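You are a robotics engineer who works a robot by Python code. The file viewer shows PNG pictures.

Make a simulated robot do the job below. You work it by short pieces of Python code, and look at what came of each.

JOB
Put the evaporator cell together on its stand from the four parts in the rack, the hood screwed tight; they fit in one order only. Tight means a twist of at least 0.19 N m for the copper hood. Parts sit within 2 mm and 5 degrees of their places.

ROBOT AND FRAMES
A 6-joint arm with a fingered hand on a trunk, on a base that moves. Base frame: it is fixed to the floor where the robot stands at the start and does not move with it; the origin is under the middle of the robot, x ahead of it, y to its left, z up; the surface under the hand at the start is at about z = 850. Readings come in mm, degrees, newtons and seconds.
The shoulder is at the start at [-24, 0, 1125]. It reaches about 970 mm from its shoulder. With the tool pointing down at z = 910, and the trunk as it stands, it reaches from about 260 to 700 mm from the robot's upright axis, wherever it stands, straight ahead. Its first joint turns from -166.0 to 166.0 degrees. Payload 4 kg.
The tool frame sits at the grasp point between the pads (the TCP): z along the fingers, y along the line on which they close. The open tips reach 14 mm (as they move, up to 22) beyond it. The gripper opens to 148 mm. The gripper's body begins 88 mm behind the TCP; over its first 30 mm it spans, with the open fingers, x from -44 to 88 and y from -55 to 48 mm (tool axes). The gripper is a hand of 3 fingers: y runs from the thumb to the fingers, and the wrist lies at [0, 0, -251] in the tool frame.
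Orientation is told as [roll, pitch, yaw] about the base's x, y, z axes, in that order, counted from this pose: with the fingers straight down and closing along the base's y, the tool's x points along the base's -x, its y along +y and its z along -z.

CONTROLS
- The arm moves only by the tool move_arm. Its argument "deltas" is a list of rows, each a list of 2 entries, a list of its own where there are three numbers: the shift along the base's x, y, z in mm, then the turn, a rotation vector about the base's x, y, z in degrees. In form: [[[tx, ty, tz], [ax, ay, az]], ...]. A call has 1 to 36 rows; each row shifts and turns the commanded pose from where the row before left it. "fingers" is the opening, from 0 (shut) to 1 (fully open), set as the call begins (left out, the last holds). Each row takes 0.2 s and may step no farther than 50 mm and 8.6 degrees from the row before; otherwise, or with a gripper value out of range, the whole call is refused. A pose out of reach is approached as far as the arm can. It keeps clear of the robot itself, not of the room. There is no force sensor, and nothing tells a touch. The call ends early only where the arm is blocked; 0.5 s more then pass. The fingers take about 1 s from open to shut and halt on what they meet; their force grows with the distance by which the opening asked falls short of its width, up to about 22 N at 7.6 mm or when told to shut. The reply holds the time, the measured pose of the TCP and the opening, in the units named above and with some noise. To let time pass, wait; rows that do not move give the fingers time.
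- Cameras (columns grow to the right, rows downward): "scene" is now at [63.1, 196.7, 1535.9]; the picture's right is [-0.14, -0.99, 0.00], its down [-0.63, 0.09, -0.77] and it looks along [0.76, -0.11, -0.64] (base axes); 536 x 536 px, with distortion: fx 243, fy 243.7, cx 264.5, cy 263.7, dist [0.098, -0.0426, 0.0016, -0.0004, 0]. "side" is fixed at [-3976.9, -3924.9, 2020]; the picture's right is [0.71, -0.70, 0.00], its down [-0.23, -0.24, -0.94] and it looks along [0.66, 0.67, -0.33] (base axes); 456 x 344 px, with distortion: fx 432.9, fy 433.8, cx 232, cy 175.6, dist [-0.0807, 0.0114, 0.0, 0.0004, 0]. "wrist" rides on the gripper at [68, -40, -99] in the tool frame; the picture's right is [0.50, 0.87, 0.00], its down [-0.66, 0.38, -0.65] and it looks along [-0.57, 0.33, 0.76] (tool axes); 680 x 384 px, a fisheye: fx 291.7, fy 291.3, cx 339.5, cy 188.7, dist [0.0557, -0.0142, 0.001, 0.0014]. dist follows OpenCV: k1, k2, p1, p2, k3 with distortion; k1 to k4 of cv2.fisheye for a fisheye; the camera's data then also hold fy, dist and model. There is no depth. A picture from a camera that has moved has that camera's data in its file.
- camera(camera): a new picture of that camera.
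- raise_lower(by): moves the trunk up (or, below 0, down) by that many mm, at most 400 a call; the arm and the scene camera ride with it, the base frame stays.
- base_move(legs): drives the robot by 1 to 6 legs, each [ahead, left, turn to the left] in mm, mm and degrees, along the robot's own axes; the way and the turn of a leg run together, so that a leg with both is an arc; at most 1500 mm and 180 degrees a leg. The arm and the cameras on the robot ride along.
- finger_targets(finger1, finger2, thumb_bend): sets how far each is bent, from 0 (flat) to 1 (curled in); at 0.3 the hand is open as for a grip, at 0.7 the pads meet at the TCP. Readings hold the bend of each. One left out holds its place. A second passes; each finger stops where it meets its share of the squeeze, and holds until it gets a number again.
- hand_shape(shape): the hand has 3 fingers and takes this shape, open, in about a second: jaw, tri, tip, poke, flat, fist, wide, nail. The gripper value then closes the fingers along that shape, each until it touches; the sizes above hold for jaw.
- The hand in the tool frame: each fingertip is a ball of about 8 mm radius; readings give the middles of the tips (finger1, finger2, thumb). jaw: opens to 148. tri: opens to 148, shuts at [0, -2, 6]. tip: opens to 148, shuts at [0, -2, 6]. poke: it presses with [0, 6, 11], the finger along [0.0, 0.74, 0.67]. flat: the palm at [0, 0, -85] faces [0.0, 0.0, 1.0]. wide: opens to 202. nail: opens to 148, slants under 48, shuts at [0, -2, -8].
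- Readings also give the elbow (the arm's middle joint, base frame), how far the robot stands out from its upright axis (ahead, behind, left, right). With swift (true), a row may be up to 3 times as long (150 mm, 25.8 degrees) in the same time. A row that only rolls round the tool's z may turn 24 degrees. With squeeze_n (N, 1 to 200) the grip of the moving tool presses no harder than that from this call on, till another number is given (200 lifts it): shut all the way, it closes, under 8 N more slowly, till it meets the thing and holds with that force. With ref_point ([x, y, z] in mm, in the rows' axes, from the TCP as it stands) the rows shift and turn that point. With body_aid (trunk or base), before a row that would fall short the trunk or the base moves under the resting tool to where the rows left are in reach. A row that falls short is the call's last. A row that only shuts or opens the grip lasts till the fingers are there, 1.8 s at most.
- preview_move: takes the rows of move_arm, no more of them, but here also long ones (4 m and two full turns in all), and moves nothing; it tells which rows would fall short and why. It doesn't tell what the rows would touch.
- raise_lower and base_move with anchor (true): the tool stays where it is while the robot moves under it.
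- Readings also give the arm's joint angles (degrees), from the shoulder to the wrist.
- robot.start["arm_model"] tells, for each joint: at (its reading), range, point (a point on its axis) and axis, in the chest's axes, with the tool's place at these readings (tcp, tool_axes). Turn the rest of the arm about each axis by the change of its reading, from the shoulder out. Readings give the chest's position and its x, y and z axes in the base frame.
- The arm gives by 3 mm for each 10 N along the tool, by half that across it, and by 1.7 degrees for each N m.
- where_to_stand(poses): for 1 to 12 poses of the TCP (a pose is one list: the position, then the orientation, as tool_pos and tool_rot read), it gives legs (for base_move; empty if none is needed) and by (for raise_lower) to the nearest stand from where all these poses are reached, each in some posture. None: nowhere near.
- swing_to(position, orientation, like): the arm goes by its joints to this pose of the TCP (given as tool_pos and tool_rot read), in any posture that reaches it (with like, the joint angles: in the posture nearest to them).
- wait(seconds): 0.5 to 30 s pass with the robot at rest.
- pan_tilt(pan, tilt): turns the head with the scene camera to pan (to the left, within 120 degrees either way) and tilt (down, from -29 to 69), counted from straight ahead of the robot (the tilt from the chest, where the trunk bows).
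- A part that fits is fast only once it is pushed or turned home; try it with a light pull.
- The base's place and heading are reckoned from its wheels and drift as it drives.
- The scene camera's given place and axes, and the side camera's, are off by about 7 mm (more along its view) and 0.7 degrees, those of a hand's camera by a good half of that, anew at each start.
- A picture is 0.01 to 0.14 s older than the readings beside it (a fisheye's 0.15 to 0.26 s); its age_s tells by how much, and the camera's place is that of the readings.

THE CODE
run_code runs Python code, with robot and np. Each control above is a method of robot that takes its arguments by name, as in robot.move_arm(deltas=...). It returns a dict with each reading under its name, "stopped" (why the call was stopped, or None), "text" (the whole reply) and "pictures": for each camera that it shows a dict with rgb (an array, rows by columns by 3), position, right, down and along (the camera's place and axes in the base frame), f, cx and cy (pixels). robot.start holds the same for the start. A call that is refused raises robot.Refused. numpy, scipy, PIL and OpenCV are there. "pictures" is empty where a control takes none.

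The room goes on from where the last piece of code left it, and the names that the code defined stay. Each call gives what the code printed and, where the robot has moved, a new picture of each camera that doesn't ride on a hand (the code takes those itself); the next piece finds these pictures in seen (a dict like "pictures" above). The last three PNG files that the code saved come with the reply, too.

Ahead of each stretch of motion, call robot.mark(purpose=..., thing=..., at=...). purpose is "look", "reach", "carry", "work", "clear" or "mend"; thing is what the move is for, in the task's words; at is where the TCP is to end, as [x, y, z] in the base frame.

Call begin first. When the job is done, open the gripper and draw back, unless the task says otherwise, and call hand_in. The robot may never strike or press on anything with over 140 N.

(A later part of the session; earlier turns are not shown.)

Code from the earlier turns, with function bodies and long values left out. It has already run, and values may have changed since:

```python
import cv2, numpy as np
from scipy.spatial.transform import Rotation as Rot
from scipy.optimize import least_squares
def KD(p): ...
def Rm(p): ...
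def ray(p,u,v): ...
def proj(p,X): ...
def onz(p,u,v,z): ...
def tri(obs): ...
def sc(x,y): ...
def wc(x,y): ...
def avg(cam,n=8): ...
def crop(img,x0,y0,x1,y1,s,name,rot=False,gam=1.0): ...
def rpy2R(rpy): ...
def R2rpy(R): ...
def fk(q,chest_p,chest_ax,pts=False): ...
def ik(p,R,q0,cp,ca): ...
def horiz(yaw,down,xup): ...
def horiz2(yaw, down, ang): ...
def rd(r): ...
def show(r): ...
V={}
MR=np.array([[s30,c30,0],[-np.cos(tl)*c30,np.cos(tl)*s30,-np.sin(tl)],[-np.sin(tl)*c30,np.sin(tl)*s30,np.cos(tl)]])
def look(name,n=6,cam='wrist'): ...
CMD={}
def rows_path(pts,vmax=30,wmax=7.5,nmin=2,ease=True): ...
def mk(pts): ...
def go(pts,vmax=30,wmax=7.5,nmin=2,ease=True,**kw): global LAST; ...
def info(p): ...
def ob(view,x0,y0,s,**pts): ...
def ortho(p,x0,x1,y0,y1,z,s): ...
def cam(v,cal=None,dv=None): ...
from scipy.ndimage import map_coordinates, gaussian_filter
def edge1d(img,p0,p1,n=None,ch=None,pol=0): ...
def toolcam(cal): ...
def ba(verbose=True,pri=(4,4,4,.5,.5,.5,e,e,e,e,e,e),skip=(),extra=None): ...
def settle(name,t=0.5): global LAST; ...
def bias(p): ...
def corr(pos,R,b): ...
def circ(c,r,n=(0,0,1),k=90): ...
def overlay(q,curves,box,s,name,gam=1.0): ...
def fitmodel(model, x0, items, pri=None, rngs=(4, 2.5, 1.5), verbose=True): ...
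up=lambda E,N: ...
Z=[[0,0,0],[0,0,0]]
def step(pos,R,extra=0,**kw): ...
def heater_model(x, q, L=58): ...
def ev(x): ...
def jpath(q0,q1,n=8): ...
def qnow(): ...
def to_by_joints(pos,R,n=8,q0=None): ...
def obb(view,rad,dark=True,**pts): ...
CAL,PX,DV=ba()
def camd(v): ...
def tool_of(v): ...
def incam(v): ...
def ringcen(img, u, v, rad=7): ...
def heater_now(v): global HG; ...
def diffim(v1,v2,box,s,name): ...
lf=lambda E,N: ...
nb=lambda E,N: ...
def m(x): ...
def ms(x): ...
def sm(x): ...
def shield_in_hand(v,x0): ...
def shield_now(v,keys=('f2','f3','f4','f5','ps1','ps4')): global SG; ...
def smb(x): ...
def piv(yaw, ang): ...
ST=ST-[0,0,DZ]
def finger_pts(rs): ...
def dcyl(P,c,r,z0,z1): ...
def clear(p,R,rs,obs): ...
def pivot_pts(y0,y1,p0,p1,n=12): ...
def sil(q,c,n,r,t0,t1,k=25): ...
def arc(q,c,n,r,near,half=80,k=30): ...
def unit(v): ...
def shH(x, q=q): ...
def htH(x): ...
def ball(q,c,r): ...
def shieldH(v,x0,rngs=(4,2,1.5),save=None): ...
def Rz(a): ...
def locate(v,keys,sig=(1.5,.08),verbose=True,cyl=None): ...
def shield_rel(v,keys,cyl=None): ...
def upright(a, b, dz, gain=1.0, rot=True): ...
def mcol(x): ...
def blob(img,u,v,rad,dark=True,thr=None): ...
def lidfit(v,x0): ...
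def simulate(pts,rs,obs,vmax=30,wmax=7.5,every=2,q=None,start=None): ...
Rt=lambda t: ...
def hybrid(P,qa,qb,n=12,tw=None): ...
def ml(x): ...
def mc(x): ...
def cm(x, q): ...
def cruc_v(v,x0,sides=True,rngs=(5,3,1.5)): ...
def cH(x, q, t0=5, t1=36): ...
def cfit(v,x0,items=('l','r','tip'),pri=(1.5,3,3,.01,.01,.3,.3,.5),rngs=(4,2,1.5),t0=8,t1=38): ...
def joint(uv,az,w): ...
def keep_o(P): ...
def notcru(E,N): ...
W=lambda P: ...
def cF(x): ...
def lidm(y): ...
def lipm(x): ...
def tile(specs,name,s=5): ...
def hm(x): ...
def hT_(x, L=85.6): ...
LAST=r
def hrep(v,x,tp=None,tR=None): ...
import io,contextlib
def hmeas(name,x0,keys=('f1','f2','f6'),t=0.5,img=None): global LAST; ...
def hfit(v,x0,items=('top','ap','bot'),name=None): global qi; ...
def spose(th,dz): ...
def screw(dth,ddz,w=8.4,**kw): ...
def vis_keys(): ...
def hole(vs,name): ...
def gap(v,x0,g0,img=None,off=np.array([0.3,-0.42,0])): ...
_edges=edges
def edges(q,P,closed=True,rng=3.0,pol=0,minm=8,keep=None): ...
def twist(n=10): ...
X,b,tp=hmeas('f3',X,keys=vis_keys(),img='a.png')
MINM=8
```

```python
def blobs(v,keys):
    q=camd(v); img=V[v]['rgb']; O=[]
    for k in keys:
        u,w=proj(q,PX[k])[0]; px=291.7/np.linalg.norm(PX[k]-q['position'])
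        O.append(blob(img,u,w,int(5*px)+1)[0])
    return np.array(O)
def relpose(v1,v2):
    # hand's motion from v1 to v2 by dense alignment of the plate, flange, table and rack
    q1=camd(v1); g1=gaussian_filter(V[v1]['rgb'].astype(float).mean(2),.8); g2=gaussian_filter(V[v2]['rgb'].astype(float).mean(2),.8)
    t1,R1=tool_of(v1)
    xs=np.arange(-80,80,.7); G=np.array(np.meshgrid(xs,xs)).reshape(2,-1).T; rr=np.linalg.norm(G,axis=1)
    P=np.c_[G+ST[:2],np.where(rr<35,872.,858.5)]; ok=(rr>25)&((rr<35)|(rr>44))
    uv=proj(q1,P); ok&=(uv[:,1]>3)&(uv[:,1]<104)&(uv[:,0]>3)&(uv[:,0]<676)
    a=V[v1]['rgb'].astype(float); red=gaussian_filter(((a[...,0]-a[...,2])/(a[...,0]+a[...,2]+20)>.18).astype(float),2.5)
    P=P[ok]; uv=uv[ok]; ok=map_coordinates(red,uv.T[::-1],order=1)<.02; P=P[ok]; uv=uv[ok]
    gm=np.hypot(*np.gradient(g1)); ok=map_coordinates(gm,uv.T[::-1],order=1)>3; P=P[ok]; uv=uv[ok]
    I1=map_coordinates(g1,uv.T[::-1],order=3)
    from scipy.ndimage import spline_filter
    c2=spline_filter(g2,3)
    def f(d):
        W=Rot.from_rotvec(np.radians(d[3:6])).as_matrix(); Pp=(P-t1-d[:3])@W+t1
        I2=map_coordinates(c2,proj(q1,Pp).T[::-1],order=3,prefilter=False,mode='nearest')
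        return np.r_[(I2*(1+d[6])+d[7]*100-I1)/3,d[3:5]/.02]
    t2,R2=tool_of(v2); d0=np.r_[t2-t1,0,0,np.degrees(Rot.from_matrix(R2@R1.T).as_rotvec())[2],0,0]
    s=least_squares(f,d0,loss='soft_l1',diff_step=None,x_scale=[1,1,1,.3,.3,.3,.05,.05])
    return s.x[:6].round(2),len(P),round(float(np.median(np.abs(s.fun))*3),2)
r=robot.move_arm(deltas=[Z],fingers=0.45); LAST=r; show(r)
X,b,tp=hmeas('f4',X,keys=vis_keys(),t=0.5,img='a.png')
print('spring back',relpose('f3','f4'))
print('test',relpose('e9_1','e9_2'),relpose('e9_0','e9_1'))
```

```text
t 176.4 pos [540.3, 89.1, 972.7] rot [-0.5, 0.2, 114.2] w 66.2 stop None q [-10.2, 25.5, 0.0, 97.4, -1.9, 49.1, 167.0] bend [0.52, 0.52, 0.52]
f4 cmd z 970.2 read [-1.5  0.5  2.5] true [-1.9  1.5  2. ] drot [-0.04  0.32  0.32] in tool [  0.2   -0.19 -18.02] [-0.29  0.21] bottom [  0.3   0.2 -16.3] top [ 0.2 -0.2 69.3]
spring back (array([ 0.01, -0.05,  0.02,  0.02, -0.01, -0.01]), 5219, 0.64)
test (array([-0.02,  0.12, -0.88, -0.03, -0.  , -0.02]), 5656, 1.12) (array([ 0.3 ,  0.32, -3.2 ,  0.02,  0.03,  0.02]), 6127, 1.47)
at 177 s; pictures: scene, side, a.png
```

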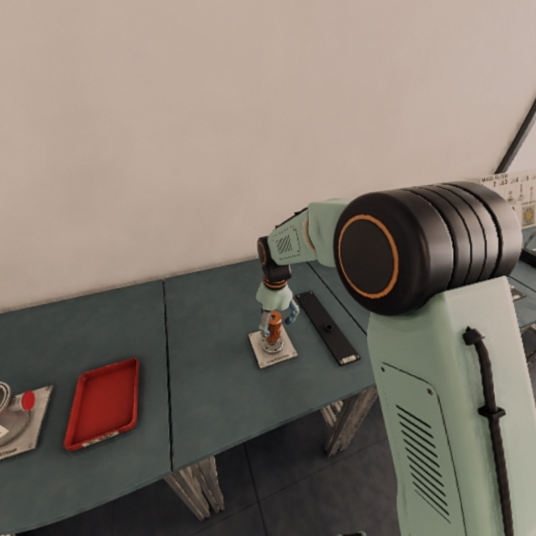

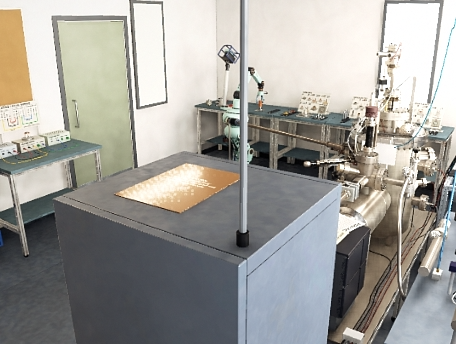

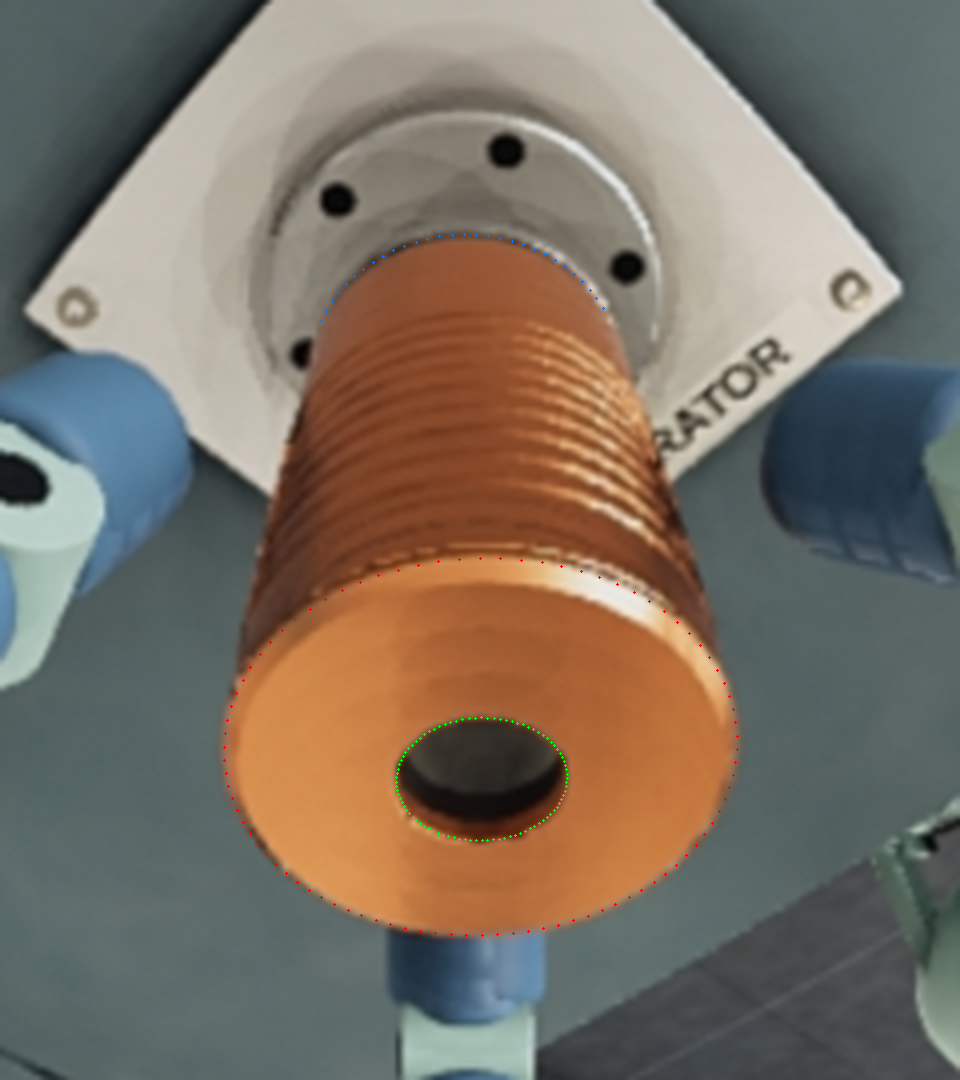

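```python
def roll(dth,dz=0.,w=23.5,pre=None,**kw):
    # dth>0: clockwise seen from above; pure roll rows of a vertical tool
    global LAST
    n=max(1,int(np.ceil(abs(dth)/w))); ww=np.ones(n)
    if n>=4:
        while True:
            ww=np.ones(n); ww[0]=ww[-1]=.5
            if abs(dth)/ww.sum()<=w: break
            n+=1
    ww/=ww.sum(); rows=(pre or [])+[[[0,0,dz*u],[0,0,-dth*u]] for u in ww]
    r=robot.move_arm(deltas=rows,**kw); LAST=r
    CMD['R']=Rz(-dth)@CMD['R']; CMD['p']=CMD['p']+[0,0,dz]; show(r)
    p,R=rd(r); print('   rows',len(rows),'err',p-CMD['p'],np.degrees(Rot.from_matrix(R@CMD['R'].T).as_rotvec()))
    if r['stopped']: print(r['text'])
    return r
print(CMD['p'],R2rpy(CMD['R']))
Rn=rpy2R([0,0,120]); pn=np.array([541.9,89.5,970.2])
pre=[[(pn-CMD['p']).tolist(),np.degrees(Rot.from_matrix(Rn@CMD['R'].T).as_rotvec()).tolist()]]
old=dict(CMD); CMD['p'],CMD['R']=pn,Rn
try:
    r=roll(-326,pre=pre)
except robot.Refused as e:
    CMD.update(old); print('refused',e)
X,b,tp=hmeas('f5',X,keys=vis_keys(),t=0.5,img='a.png'); print(LAST['joint angles'])
```

```text
[542.29  89.16 970.24] [ -0.67   0.21 114.  ]
t 180.5 pos [541.0, 89.5, 971.0] rot [0.0, 0.3, 86.1] w 66.4 stop None q [-10.2, 26.0, 0.0, 96.8, -2.0, 49.9, -164.8] bend [0.52, 0.52, 0.52]
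   rows 16 err [-0.9  0.   0.8] [-0.3   0.02  0.1 ]
f5 cmd z 970.2 read [-1.1 -0.2  0. ] true [-1.8  1.5  0.4] drot [-0.14  0.15  0.23] in tool [  0.42   0.01 -19.68] [-0.3  -0.33] bottom [  0.2   0.1 -16.3] top [-0.1 -0.1 69.3]
[-10.2, 26.0, 0.0, 96.8, -2.0, 49.9, -164.8]
at 181 s; pictures: scene, side, a.png
```

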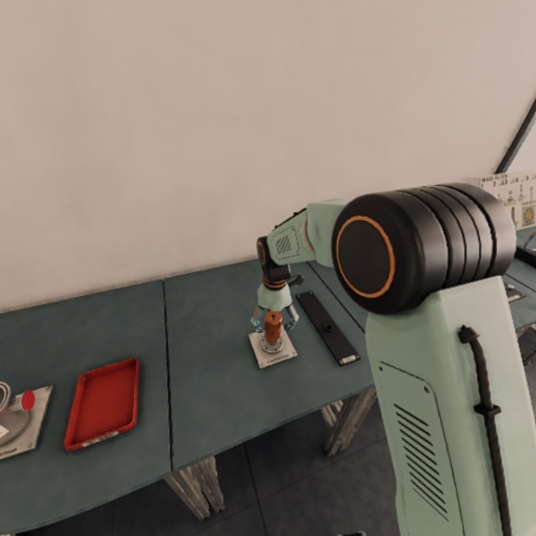

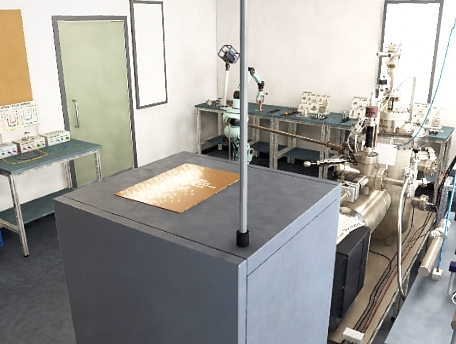

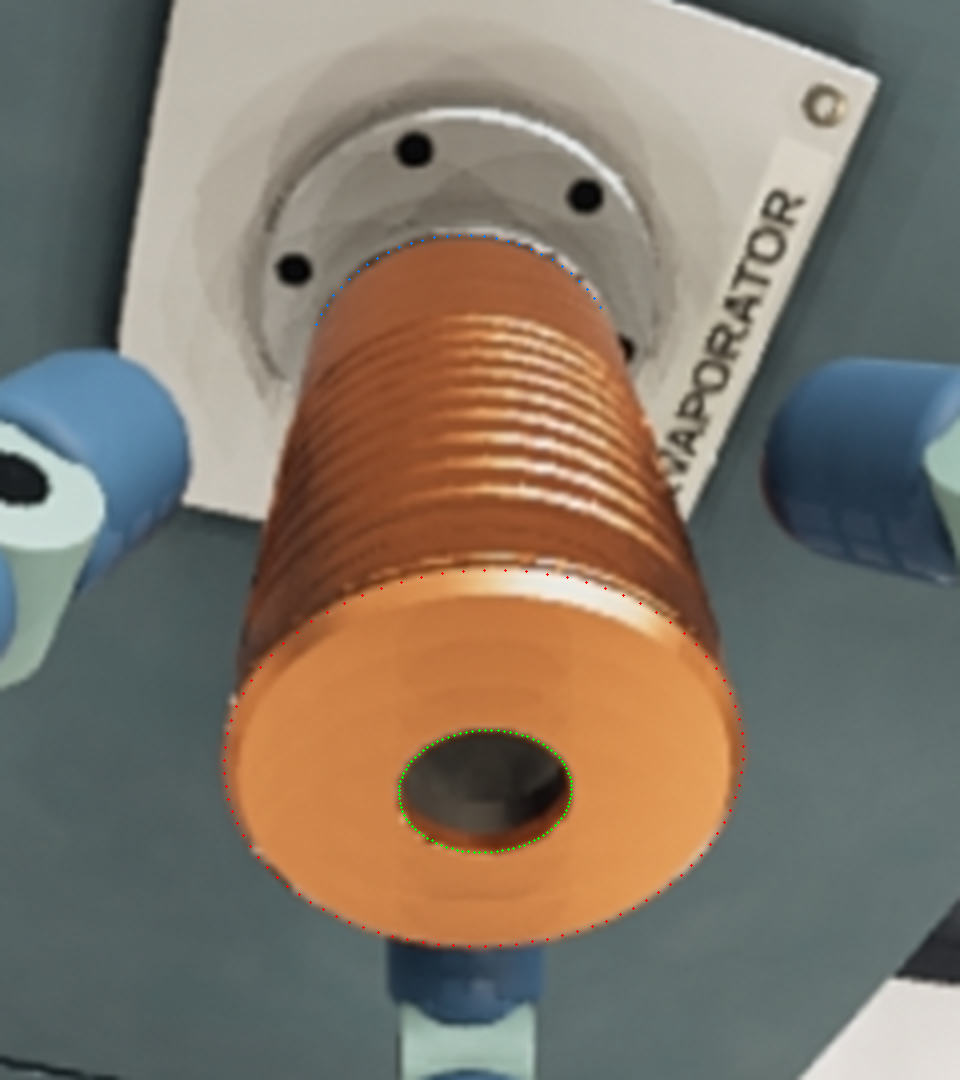

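```python
r=robot.move_arm(deltas=[Z],fingers=0.0,squeeze_n=10); LAST=r; show(r); print(r['fingertips'])
look('g0')
def yawerr(v):
    tp,tR=tool_of(v); return np.degrees(Rot.from_matrix(tR@CMD['R'].T).as_rotvec())[2]
for i in range(3):
    r=roll(110.6,-0.46,w=14)
    X,b,tp=hmeas('g%d'%(i+1),X,keys=vis_keys(),t=0,img='a.png'); ye=yawerr('g%d'%(i+1)); print('   yaw err',round(ye,2),LAST['fingertips'])
    if ye>0.55 or r['stopped']: break
```

```text
t 182.4 pos [541.3, 89.5, 970.7] rot [0.0, 0.3, 86.1] w 42.1 stop None q [-10.3, 26.0, 0.0, 96.8, -2.0, 49.8, -164.7] bend [0.59, 0.58, 0.59]
[[25.3, 15.5, 4.4], [-26.5, 14.3, 5.9], [-0.4, -28.7, 6.1]]
t 184.6 pos [538.9, 88.8, 971.3] rot [0.2, 0.2, -24.5] w 40.8 stop None q [-10.1, 25.9, 0.0, 97.2, -1.5, 49.5, -54.7] bend [0.59, 0.58, 0.6]
   rows 9 err [-3.   -0.7   1.56] [0.27 0.1  0.1 ]
g1 cmd z 969.7 read [-2.   0.4  0.2] true [-1.1 -0.6  0.1] drot [0.16 0.01 0.18] in tool [  0.47   0.17 -19.75] [0.02 0.26] bottom [  0.3  -0.9 -16.9] top [ 0.1 -1.5 68.7]
   yaw err 0.25 [[24.2, 14.1, 5.0], [-26.5, 14.3, 5.9], [-0.4, -28.7, 6.1]]
t 186.7 pos [539.6, 90.3, 969.7] rot [-0.3, 0.1, -135.1] w 40.8 stop None q [-10.1, 26.0, 0.0, 97.0, -1.4, 49.6, 56.1] bend [0.59, 0.58, 0.6]
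   rows 9 err [-2.3   0.8   0.42] [0.28 0.14 0.1 ]
g2 cmd z 969.3 read [-1.4  2.   0.8] true [-2.6  1.4  0.9] drot [ 0.11  0.13 -0.02] in tool [  0.66   0.03 -20.01] [0.07 0.15] bottom [ -0.4   0.7 -16.4] top [-0.4  0.6 69.2]
   yaw err 0.05 [[24.2, 14.1, 5.0], [-26.7, 13.7, 5.8], [-0.4, -28.7, 6.1]]
t 189.3 pos [542.0, 91.2, 970.4] rot [-0.2, -0.1, 114.7] w 40.8 stop None q [-10.2, 26.0, 0.0, 97.1, -1.6, 49.3, 166.3] bend [0.59, 0.58, 0.6]
   rows 9 err [0.1  1.7  1.58] [ 0.17 -0.14  0.5 ]
g3 cmd z 968.8 read [-0.6  1.7  1.4] true [-1.4  1.8  0.6] drot [ 0.24 -0.1   0.58] in tool [  0.66   0.66 -19.66] [-0.16 -0.1 ] bottom [  0.    0.3 -17.5] top [-0.2 -0.3 68.1]
   yaw err 0.59 [[25.7, 14.0, 4.4], [-25.8, 14.3, 6.0], [-0.4, -28.7, 6.1]]
at 189 s; pictures: scene, side, a.png
```

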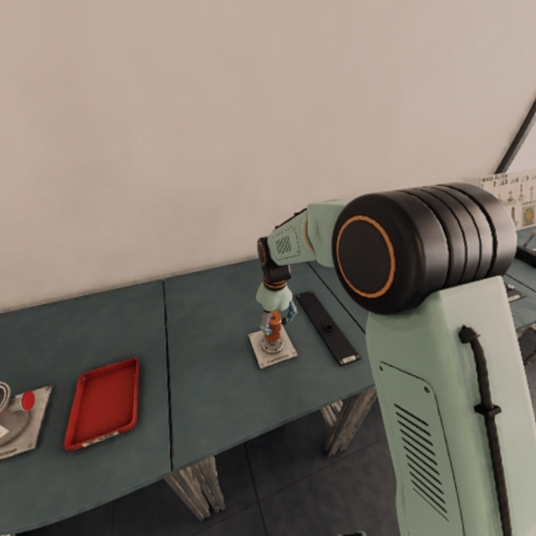

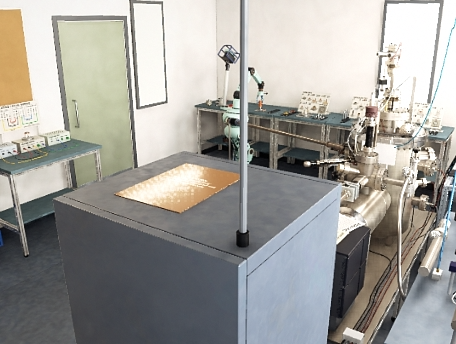

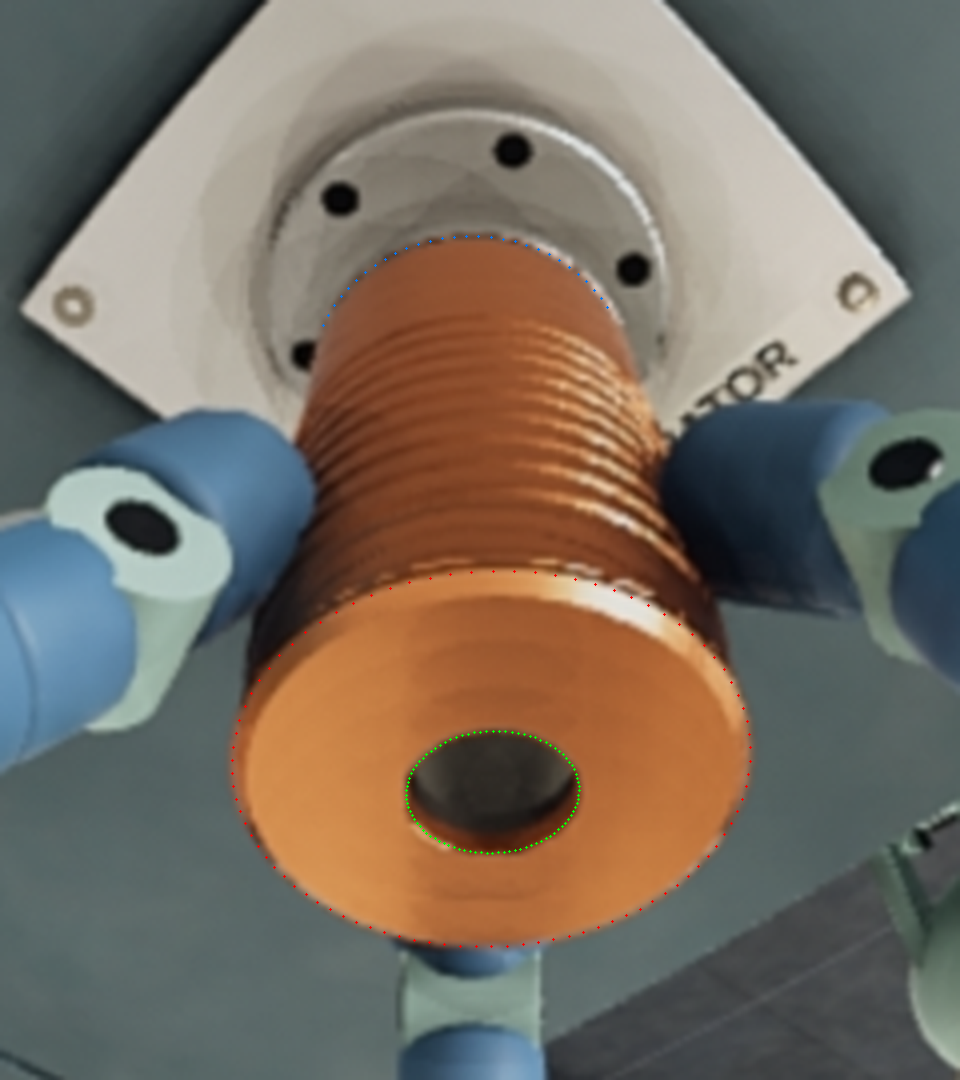

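```python
MINM=2.5
for v,g0 in(('f3',5.7),('f4',5.7),('f1',7.8),('g1',6.5),('f2',7.1),('g2',5.8),('g3',4.4)): print(v,round(gap(v,X,g0,'b.png'),2))
MINM=8
print(relpose('f3','g3'))
for v in('f3','g3','f5'):
    hfit(v,X)
hole(['f3','g3','f2','g2'],'a.png')
diffim('g0','g3',(180,90,560,330),3,'c.png')
```

```text
f3 5.7
f4 5.71
f1 7.86
g1 6.69
f2 7.13
g2 5.77
g3 4.5
(array([ 0.29,  0.84, -2.94,  0.11,  0.38,  0.38]), 5219, 1.67)
fit [  0.2   -0.21 -18.02  -0.     0.  ] sd [0.2  0.14 0.22 0.   0.  ] [('top', 42, 0.17), ('ap', 90, 0.2), ('bot', 30, 0.23)]
   tilt [-0.27  0.22] bottom [-0.21  0.12 67.58]
fit [  0.66   0.67 -19.65  -0.    -0.  ] sd [0.19 0.15 0.21 0.   0.  ] [('top', 42, 0.19), ('ap', 90, 0.25), ('bot', 30, 0.23)]
   tilt [-0.15 -0.1 ] bottom [ 0.44  0.53 65.95]
fit [  0.42   0.01 -19.68  -0.01  -0.01] sd [0.19 0.14 0.2  0.   0.  ] [('top', 42, 0.14), ('ap', 90, 0.14), ('bot', 30, 0.24)]
   tilt [-0.3  -0.33] bottom [-0.04 -0.48 65.92]
at 189 s; pictures: b.png, a.png, c.png
```

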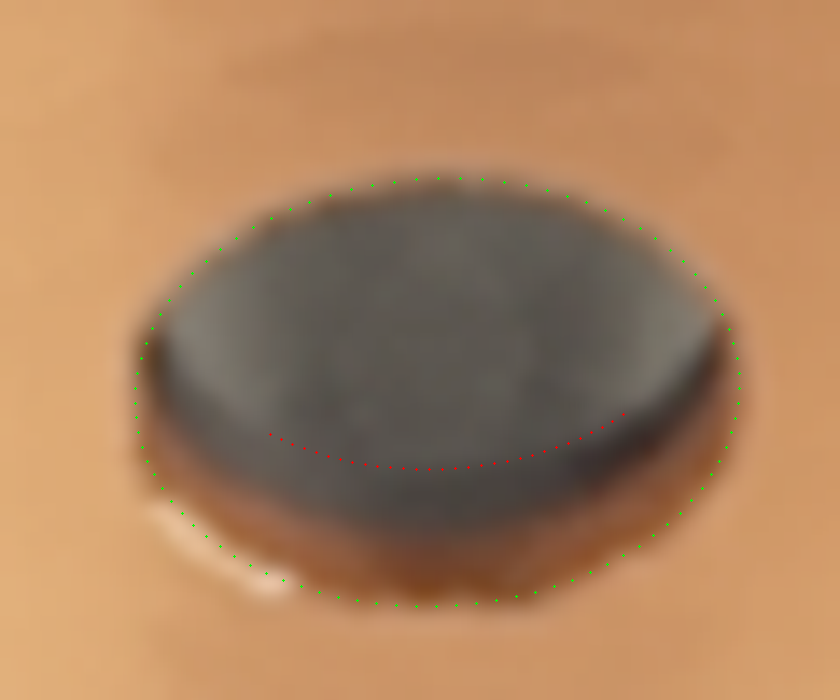

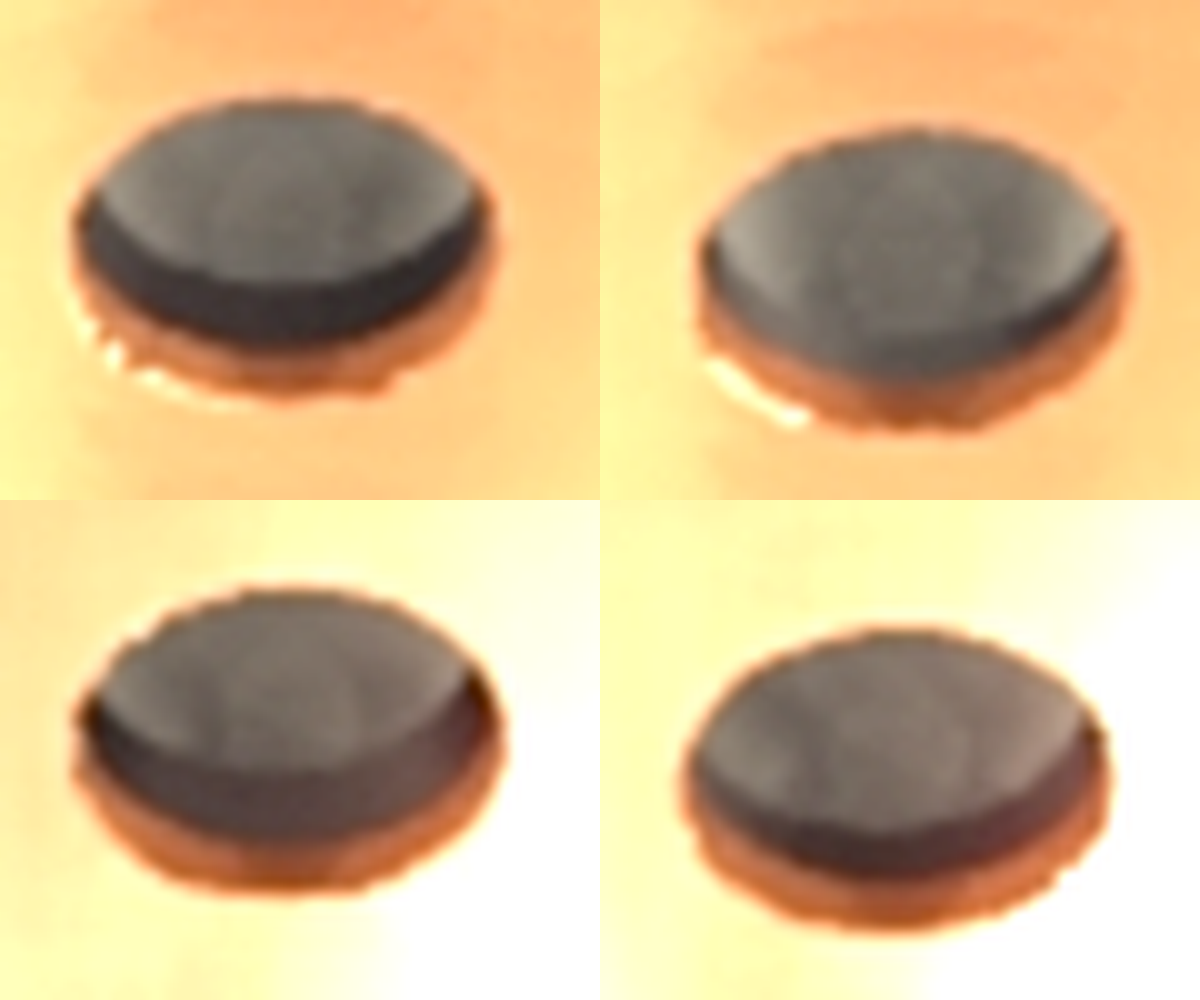

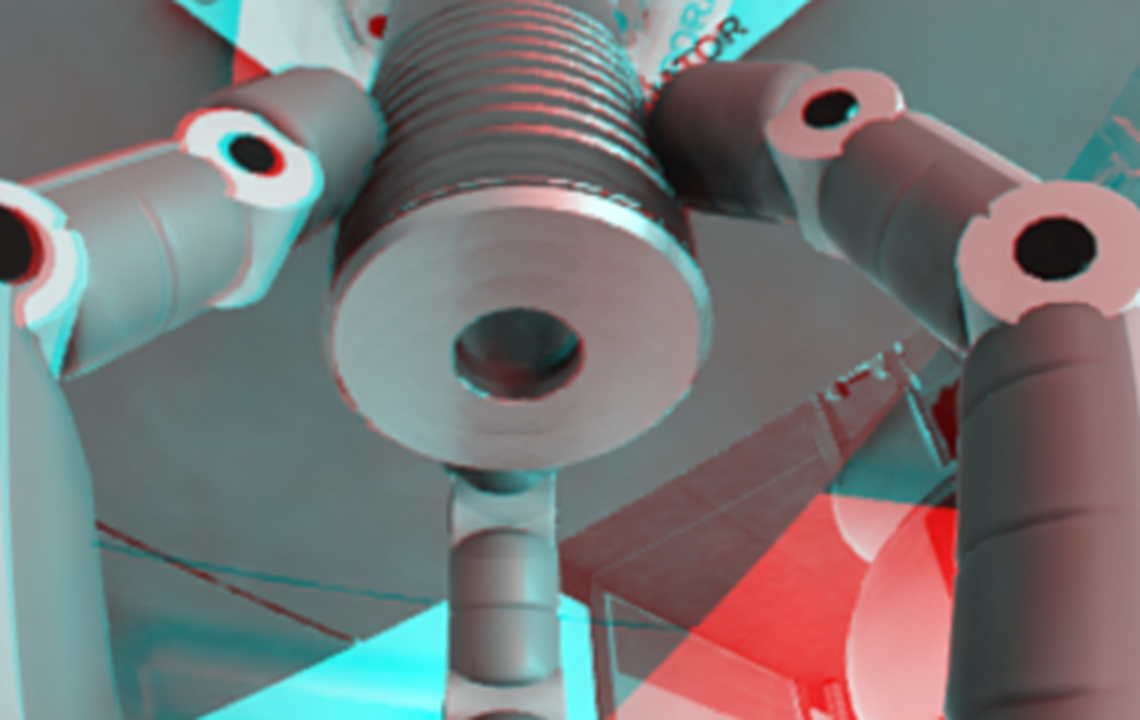

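```python
LAST=robot.wait(seconds=0.5); X,b,tp=hmeas('g4',X,keys=vis_keys(),t=0); print('creep',relpose('g3','g4'))
r=robot.move_arm(deltas=[Z],fingers=0.45); LAST=r; show(r)
X,b,tp=hmeas('g5',X,keys=vis_keys(),t=0,img='a.png')
print('spring back',relpose('g4','g5'))
```

```text
g4 cmd z 968.8 read [-0.5  1.5  1.4] true [-1.5  1.7  0.7] drot [ 0.25 -0.11  0.59] in tool [  0.47   0.47 -19.43] [ 0.   -0.01] bottom [  0.    0.2 -17.6] top [-0.2 -0.2 68. ]
creep (array([-0.14, -0.15,  0.03,  0.02, -0.02,  0.04]), 5122, 1.11)
t 191.4 pos [541.1, 89.0, 971.1] rot [-0.1, -0.1, 114.7] w 67.0 stop None q [-10.1, 25.9, 0.0, 97.1, -1.6, 49.5, 166.3] bend [0.52, 0.52, 0.52]
g5 cmd z 968.8 read [-1.4  0.1  1.3] true [-2.4  1.3  1.4] drot [ 0.08 -0.01  0.55] in tool [  0.31  -0.69 -18.56] [-0.06 -0.11] bottom [  0.    0.4 -17.7] top [-0.1  0.1 67.9]
spring back (array([-0.91, -0.7 ,  0.95,  0.  ,  0.1 , -0.01]), 5190, 1.83)
at 191 s; pictures: scene, side, a.png
```

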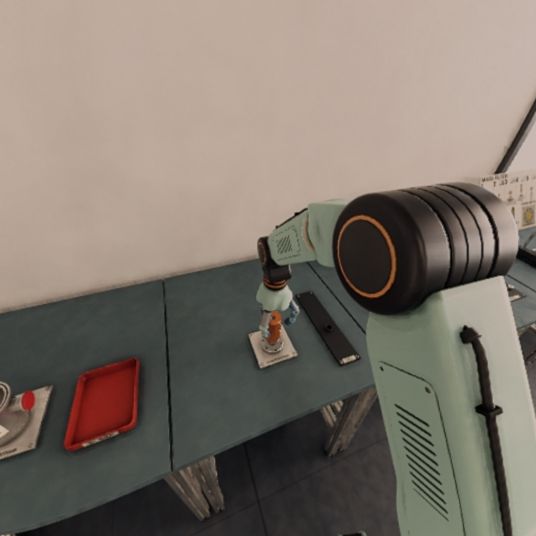

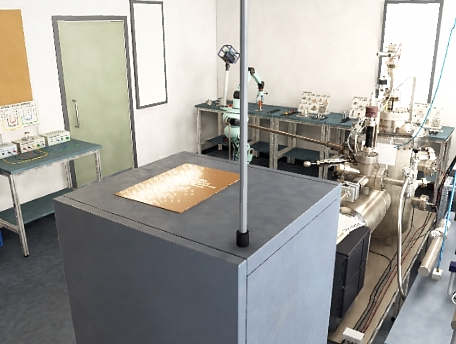

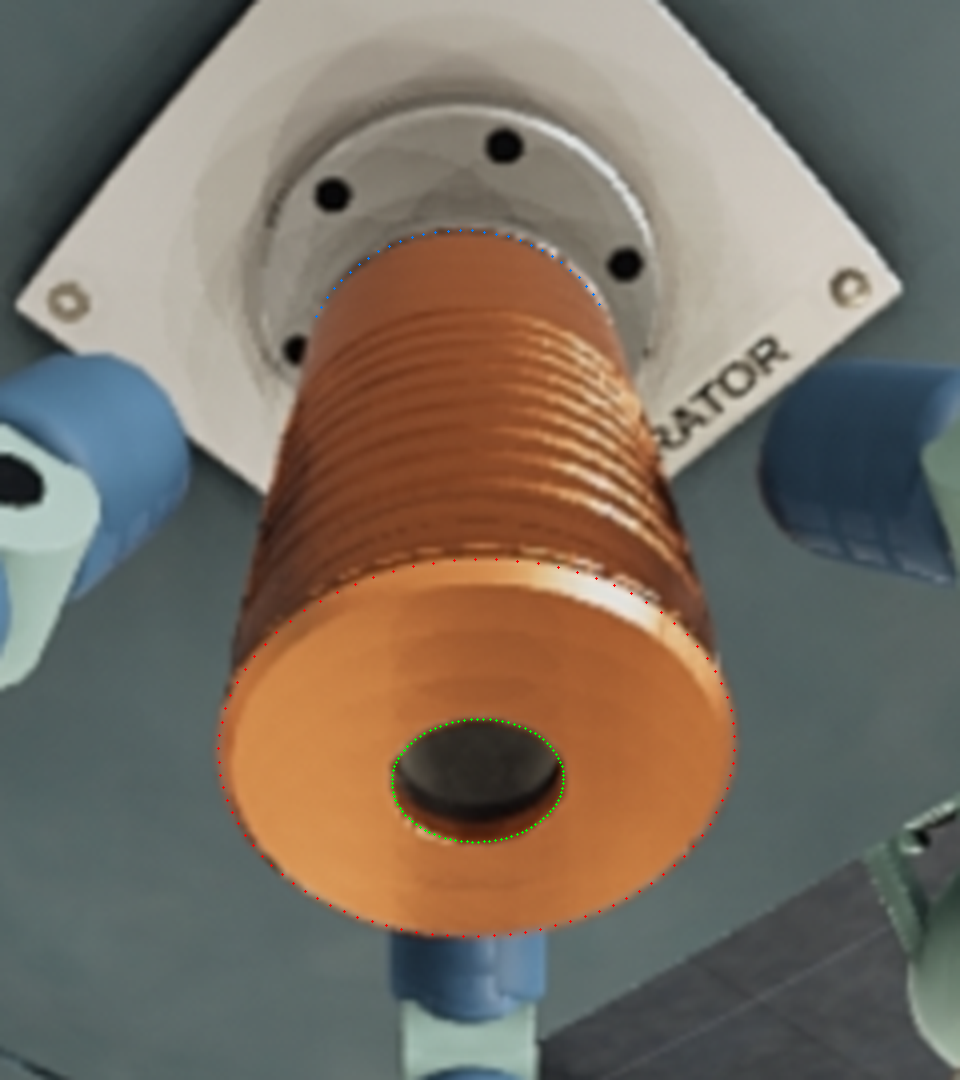

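```python
r=roll(-331.8,0)
X,b,tp=hmeas('h0',X,keys=vis_keys(),t=0)
r=robot.move_arm(deltas=[Z],fingers=0.0,squeeze_n=10); LAST=r; show(r); print(r['fingertips'])
look('h0b')
base=[0.25,0.05,0.59]
for i in range(1):
    r=roll(110.6,-0.46,w=14)
    X,b,tp=hmeas('h%d'%(i+1),X,keys=vis_keys(),t=0,img='a.png'); ye=yawerr('h%d'%(i+1)); print('   yaw err',round(ye,2),LAST['fingertips'])
    print('vs last stroke',relpose('g%d'%(i+1),'h%d'%(i+1)))
    MINM=2.5; print('gap',gap('h1',X,5.4,'b.png')); MINM=8
```

```text
t 195.2 pos [539.6, 89.3, 971.7] rot [0.2, 0.1, 86.4] w 67.0 stop None q [-10.2, 26.1, 0.0, 96.9, -1.7, 49.7, -165.3] bend [0.52, 0.52, 0.52]
   rows 16 err [-2.3  -0.2   2.88] [-0.09  0.21  0.4 ]
h0 cmd z 968.8 read [-0.2  0.8  1.3] true [-1.8  1.4  0.7] drot [-0.05  0.27  0.48] in tool [  0.26  -0.19 -19.55] [-0.23 -0.27] bottom [  0.    0.2 -17.5] top [ 0.  -0.1 68.1]
t 196.8 pos [539.6, 89.7, 971.3] rot [0.2, 0.1, 86.3] w 43.6 stop None q [-10.2, 26.1, 0.0, 96.9, -1.7, 49.7, -165.2] bend [0.59, 0.59, 0.58]
[[25.5, 13.9, 5.5], [-25.1, 13.2, 6.0], [-0.1, -29.7, 5.7]]
t 199.4 pos [539.0, 89.9, 970.8] rot [0.1, 0.0, -24.2] w 43.7 stop None q [-10.2, 25.9, 0.0, 97.3, -1.7, 49.2, -54.7] bend [0.59, 0.59, 0.58]
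   rows 9 err [-2.9   0.4   2.44] [ 0.09 -0.04  0.4 ]
h1 cmd z 968.4 read [-1.9  0.9 -0.3] true [-1.   1.2  0.6] drot [ 0.11 -0.12  0.57] in tool [  0.3   -0.19 -19.34] [0.1  0.18] bottom [  0.3   0.4 -18.2] top [ 0.2 -0.1 67.4]
   yaw err 0.57 [[25.0, 15.5, 5.0], [-25.1, 13.2, 6.0], [-0.1, -29.7, 5.7]]
vs last stroke (array([ 0.17,  0.56, -1.15,  0.2 , -0.29, -3.29]), 6407, 1.99)
gap 5.2408951026060375
at 199 s; pictures: scene, side, a.png, b.png
```

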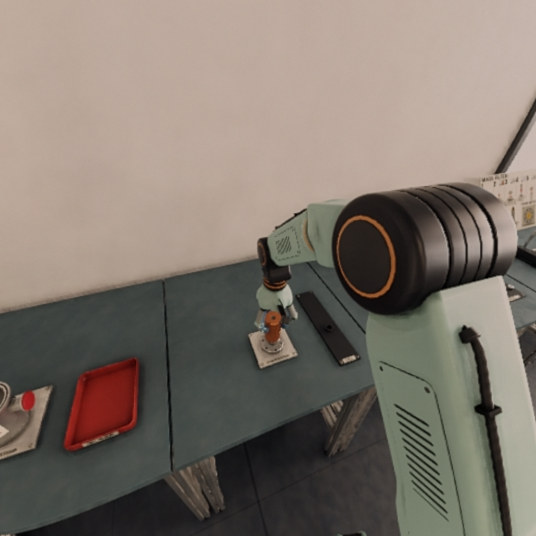

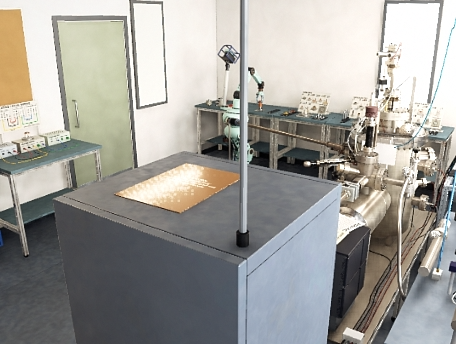

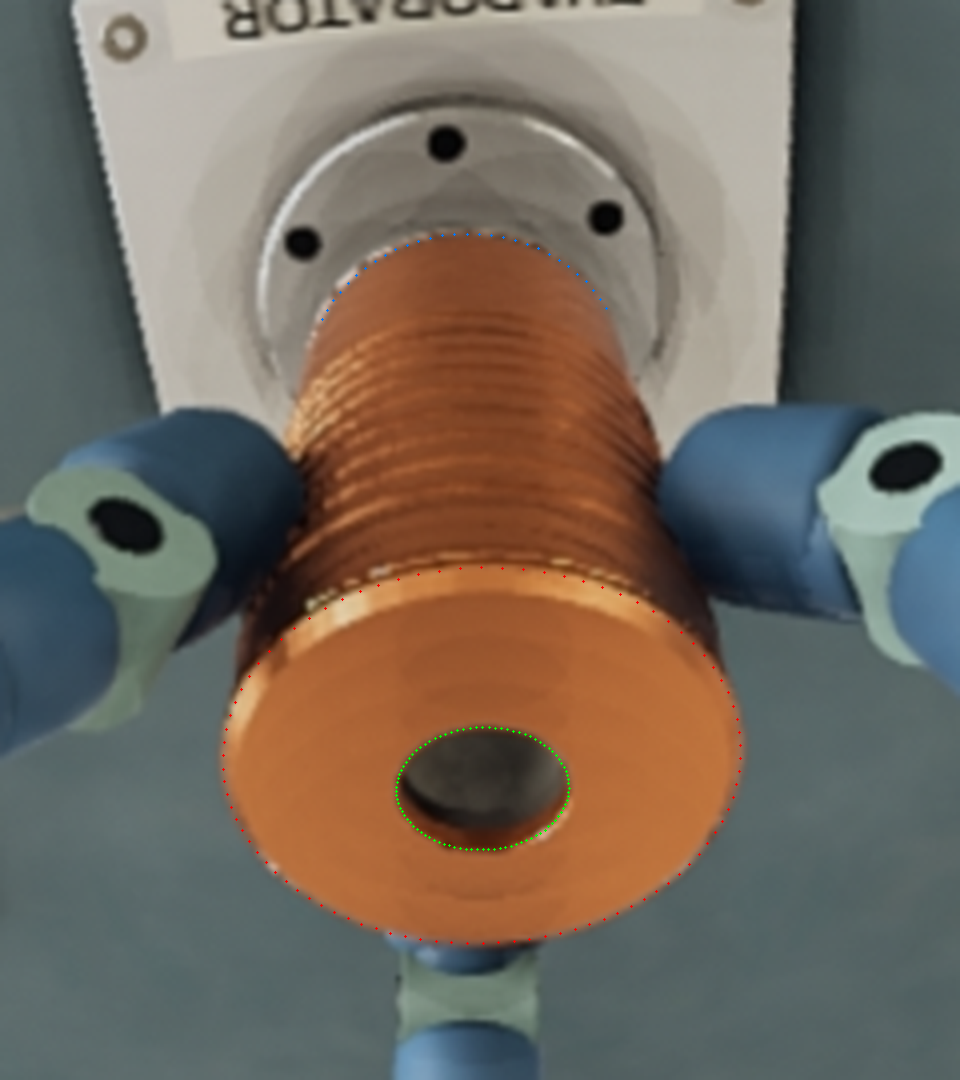

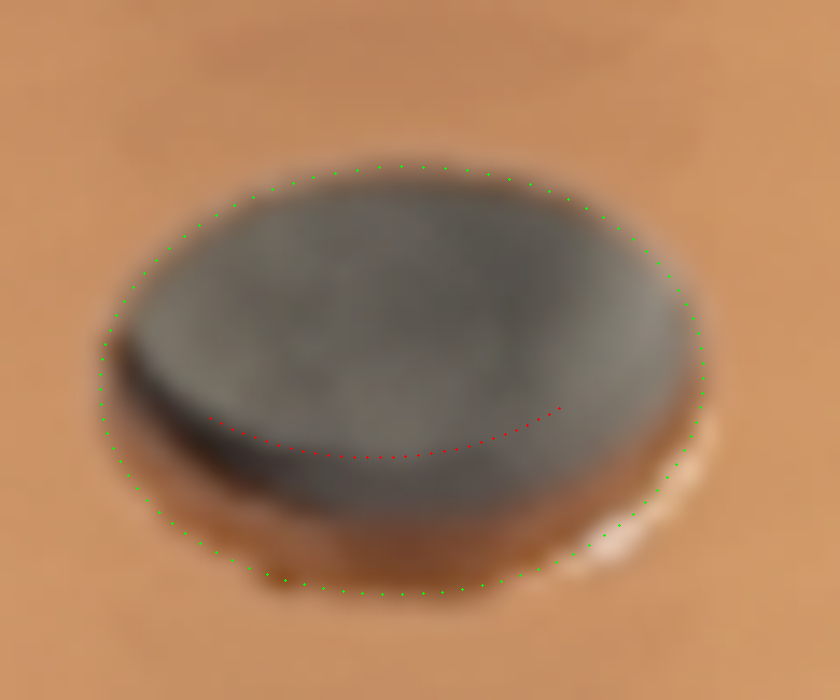

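```python
r=roll(110.6,-0.46,w=12)
X,b,tp=hmeas('h2',X,keys=vis_keys(),t=0.5,img='a.png'); ye=yawerr('h2'); print('   yaw err',round(ye,2),LAST['fingertips'],LAST['joint angles'])
print('vs last stroke',relpose('g2','h2'))
MINM=2.5; print('gap',gap('h2',X,4.5,'b.png')); MINM=8
```

```text
t 202.0 pos [539.4, 89.7, 970.5] rot [-0.1, -0.1, -134.7] w 43.6 stop None q [-10.2, 26.1, 0.0, 97.0, -1.9, 49.5, 56.0] bend [0.59, 0.59, 0.58]
   rows 11 err [-2.5  0.2  2.6] [-0.    0.14  0.5 ]
h2 cmd z 967.9 read [-0.6  1.4  1.7] true [-1.3  0.1  0.5] drot [-0.19  0.15  0.49] in tool [  0.74  -0.84 -19.53] [0.05 0.05] bottom [  0.1  -0.2 -18.6] top [ 0.2  0.1 67. ]
   yaw err 0.5 [[25.8, 14.3, 5.4], [-25.1, 13.2, 6.0], [-0.1, -29.7, 5.7]] [-10.2, 26.1, 0.0, 97.1, -1.8, 49.4, 55.9]
vs last stroke (array([ 0.44, -0.99, -0.99, -0.2 , -0.08, -2.23]), 5636, 1.84)
gap 4.462769874537565
at 202 s; pictures: scene, side, a.png, b.png
```

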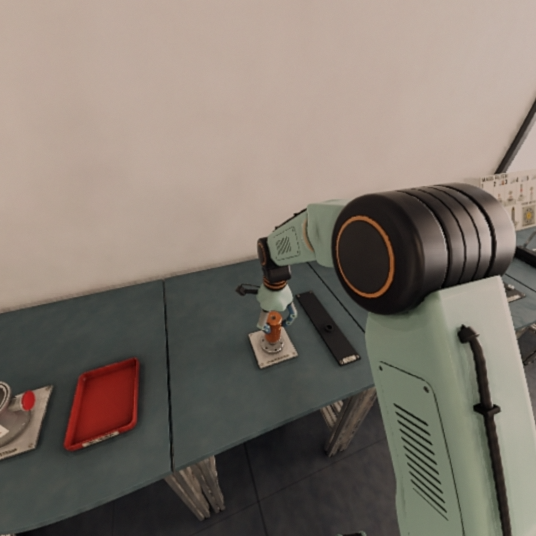

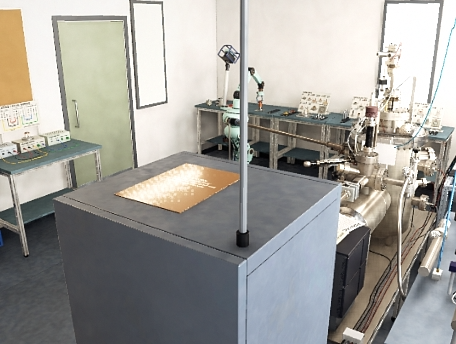

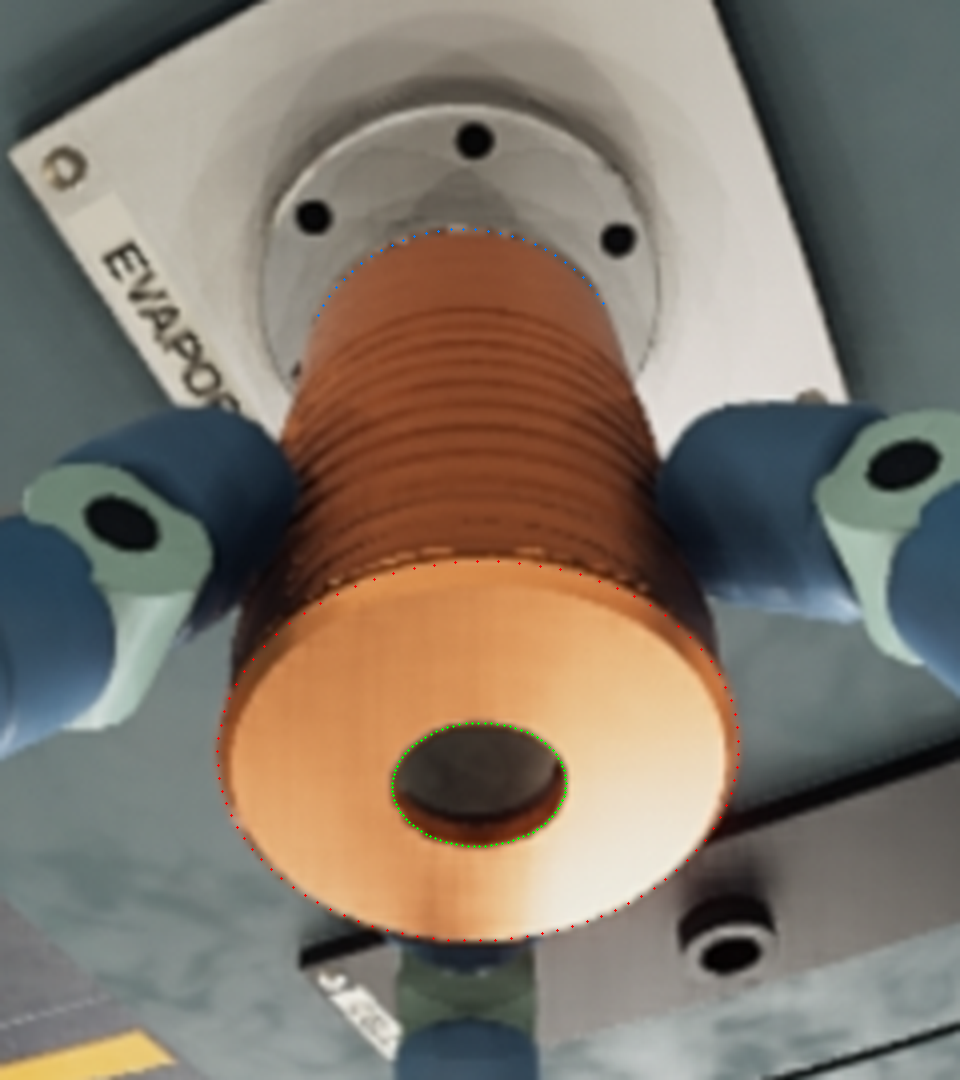

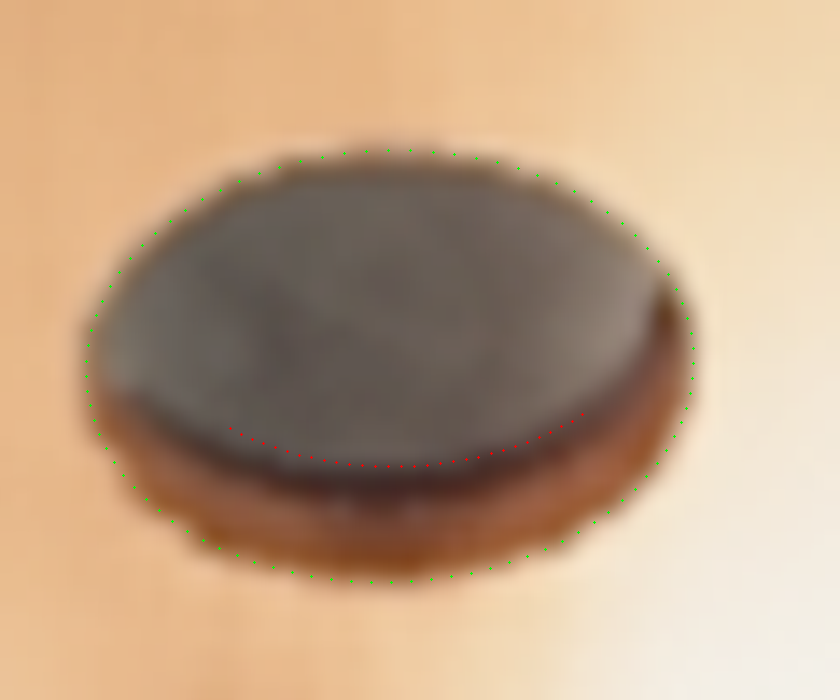

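```python
r=roll(110.6,-0.46,w=11)
X,b,tp=hmeas('h3',X,keys=vis_keys(),t=0.5,img='a.png'); ye=yawerr('h3'); print('   yaw err',round(ye,2),LAST['fingertips'],LAST['joint angles'])
print('vs last stroke',relpose('g4','h3'))
MINM=2.5; print('gap',gap('h3',X,3.3,'b.png')); MINM=8
```

```text
t 205.2 pos [540.0, 90.0, 969.1] rot [0.2, -0.2, 114.5] w 43.7 stop None q [-10.0, 26.2, 0.0, 97.0, -1.5, 49.5, 166.4] bend [0.59, 0.58, 0.58]
   rows 12 err [-1.9   0.5   1.66] [0.1  0.26 0.3 ]
h3 cmd z 967.4 read [-0.4  0.8  0.1] true [-2.   1.3  0.6] drot [0.1  0.25 0.35] in tool [ -0.05  -0.14 -19.01] [-0.19 -0.2 ] bottom [ -0.5   0.7 -19.5] top [-0.3  0.1 66.1]
   yaw err 0.37 [[24.8, 15.0, 5.1], [-26.1, 13.7, 6.8], [-0.1, -29.7, 5.7]] [-10.0, 26.2, 0.0, 96.9, -1.5, 49.6, 166.4]
vs last stroke (array([-0.62, -0.7 , -1.11, -0.03,  0.28, -0.22]), 5190, 1.56)
gap 3.3776676623660116
at 206 s; pictures: scene, side, a.png, b.png
```

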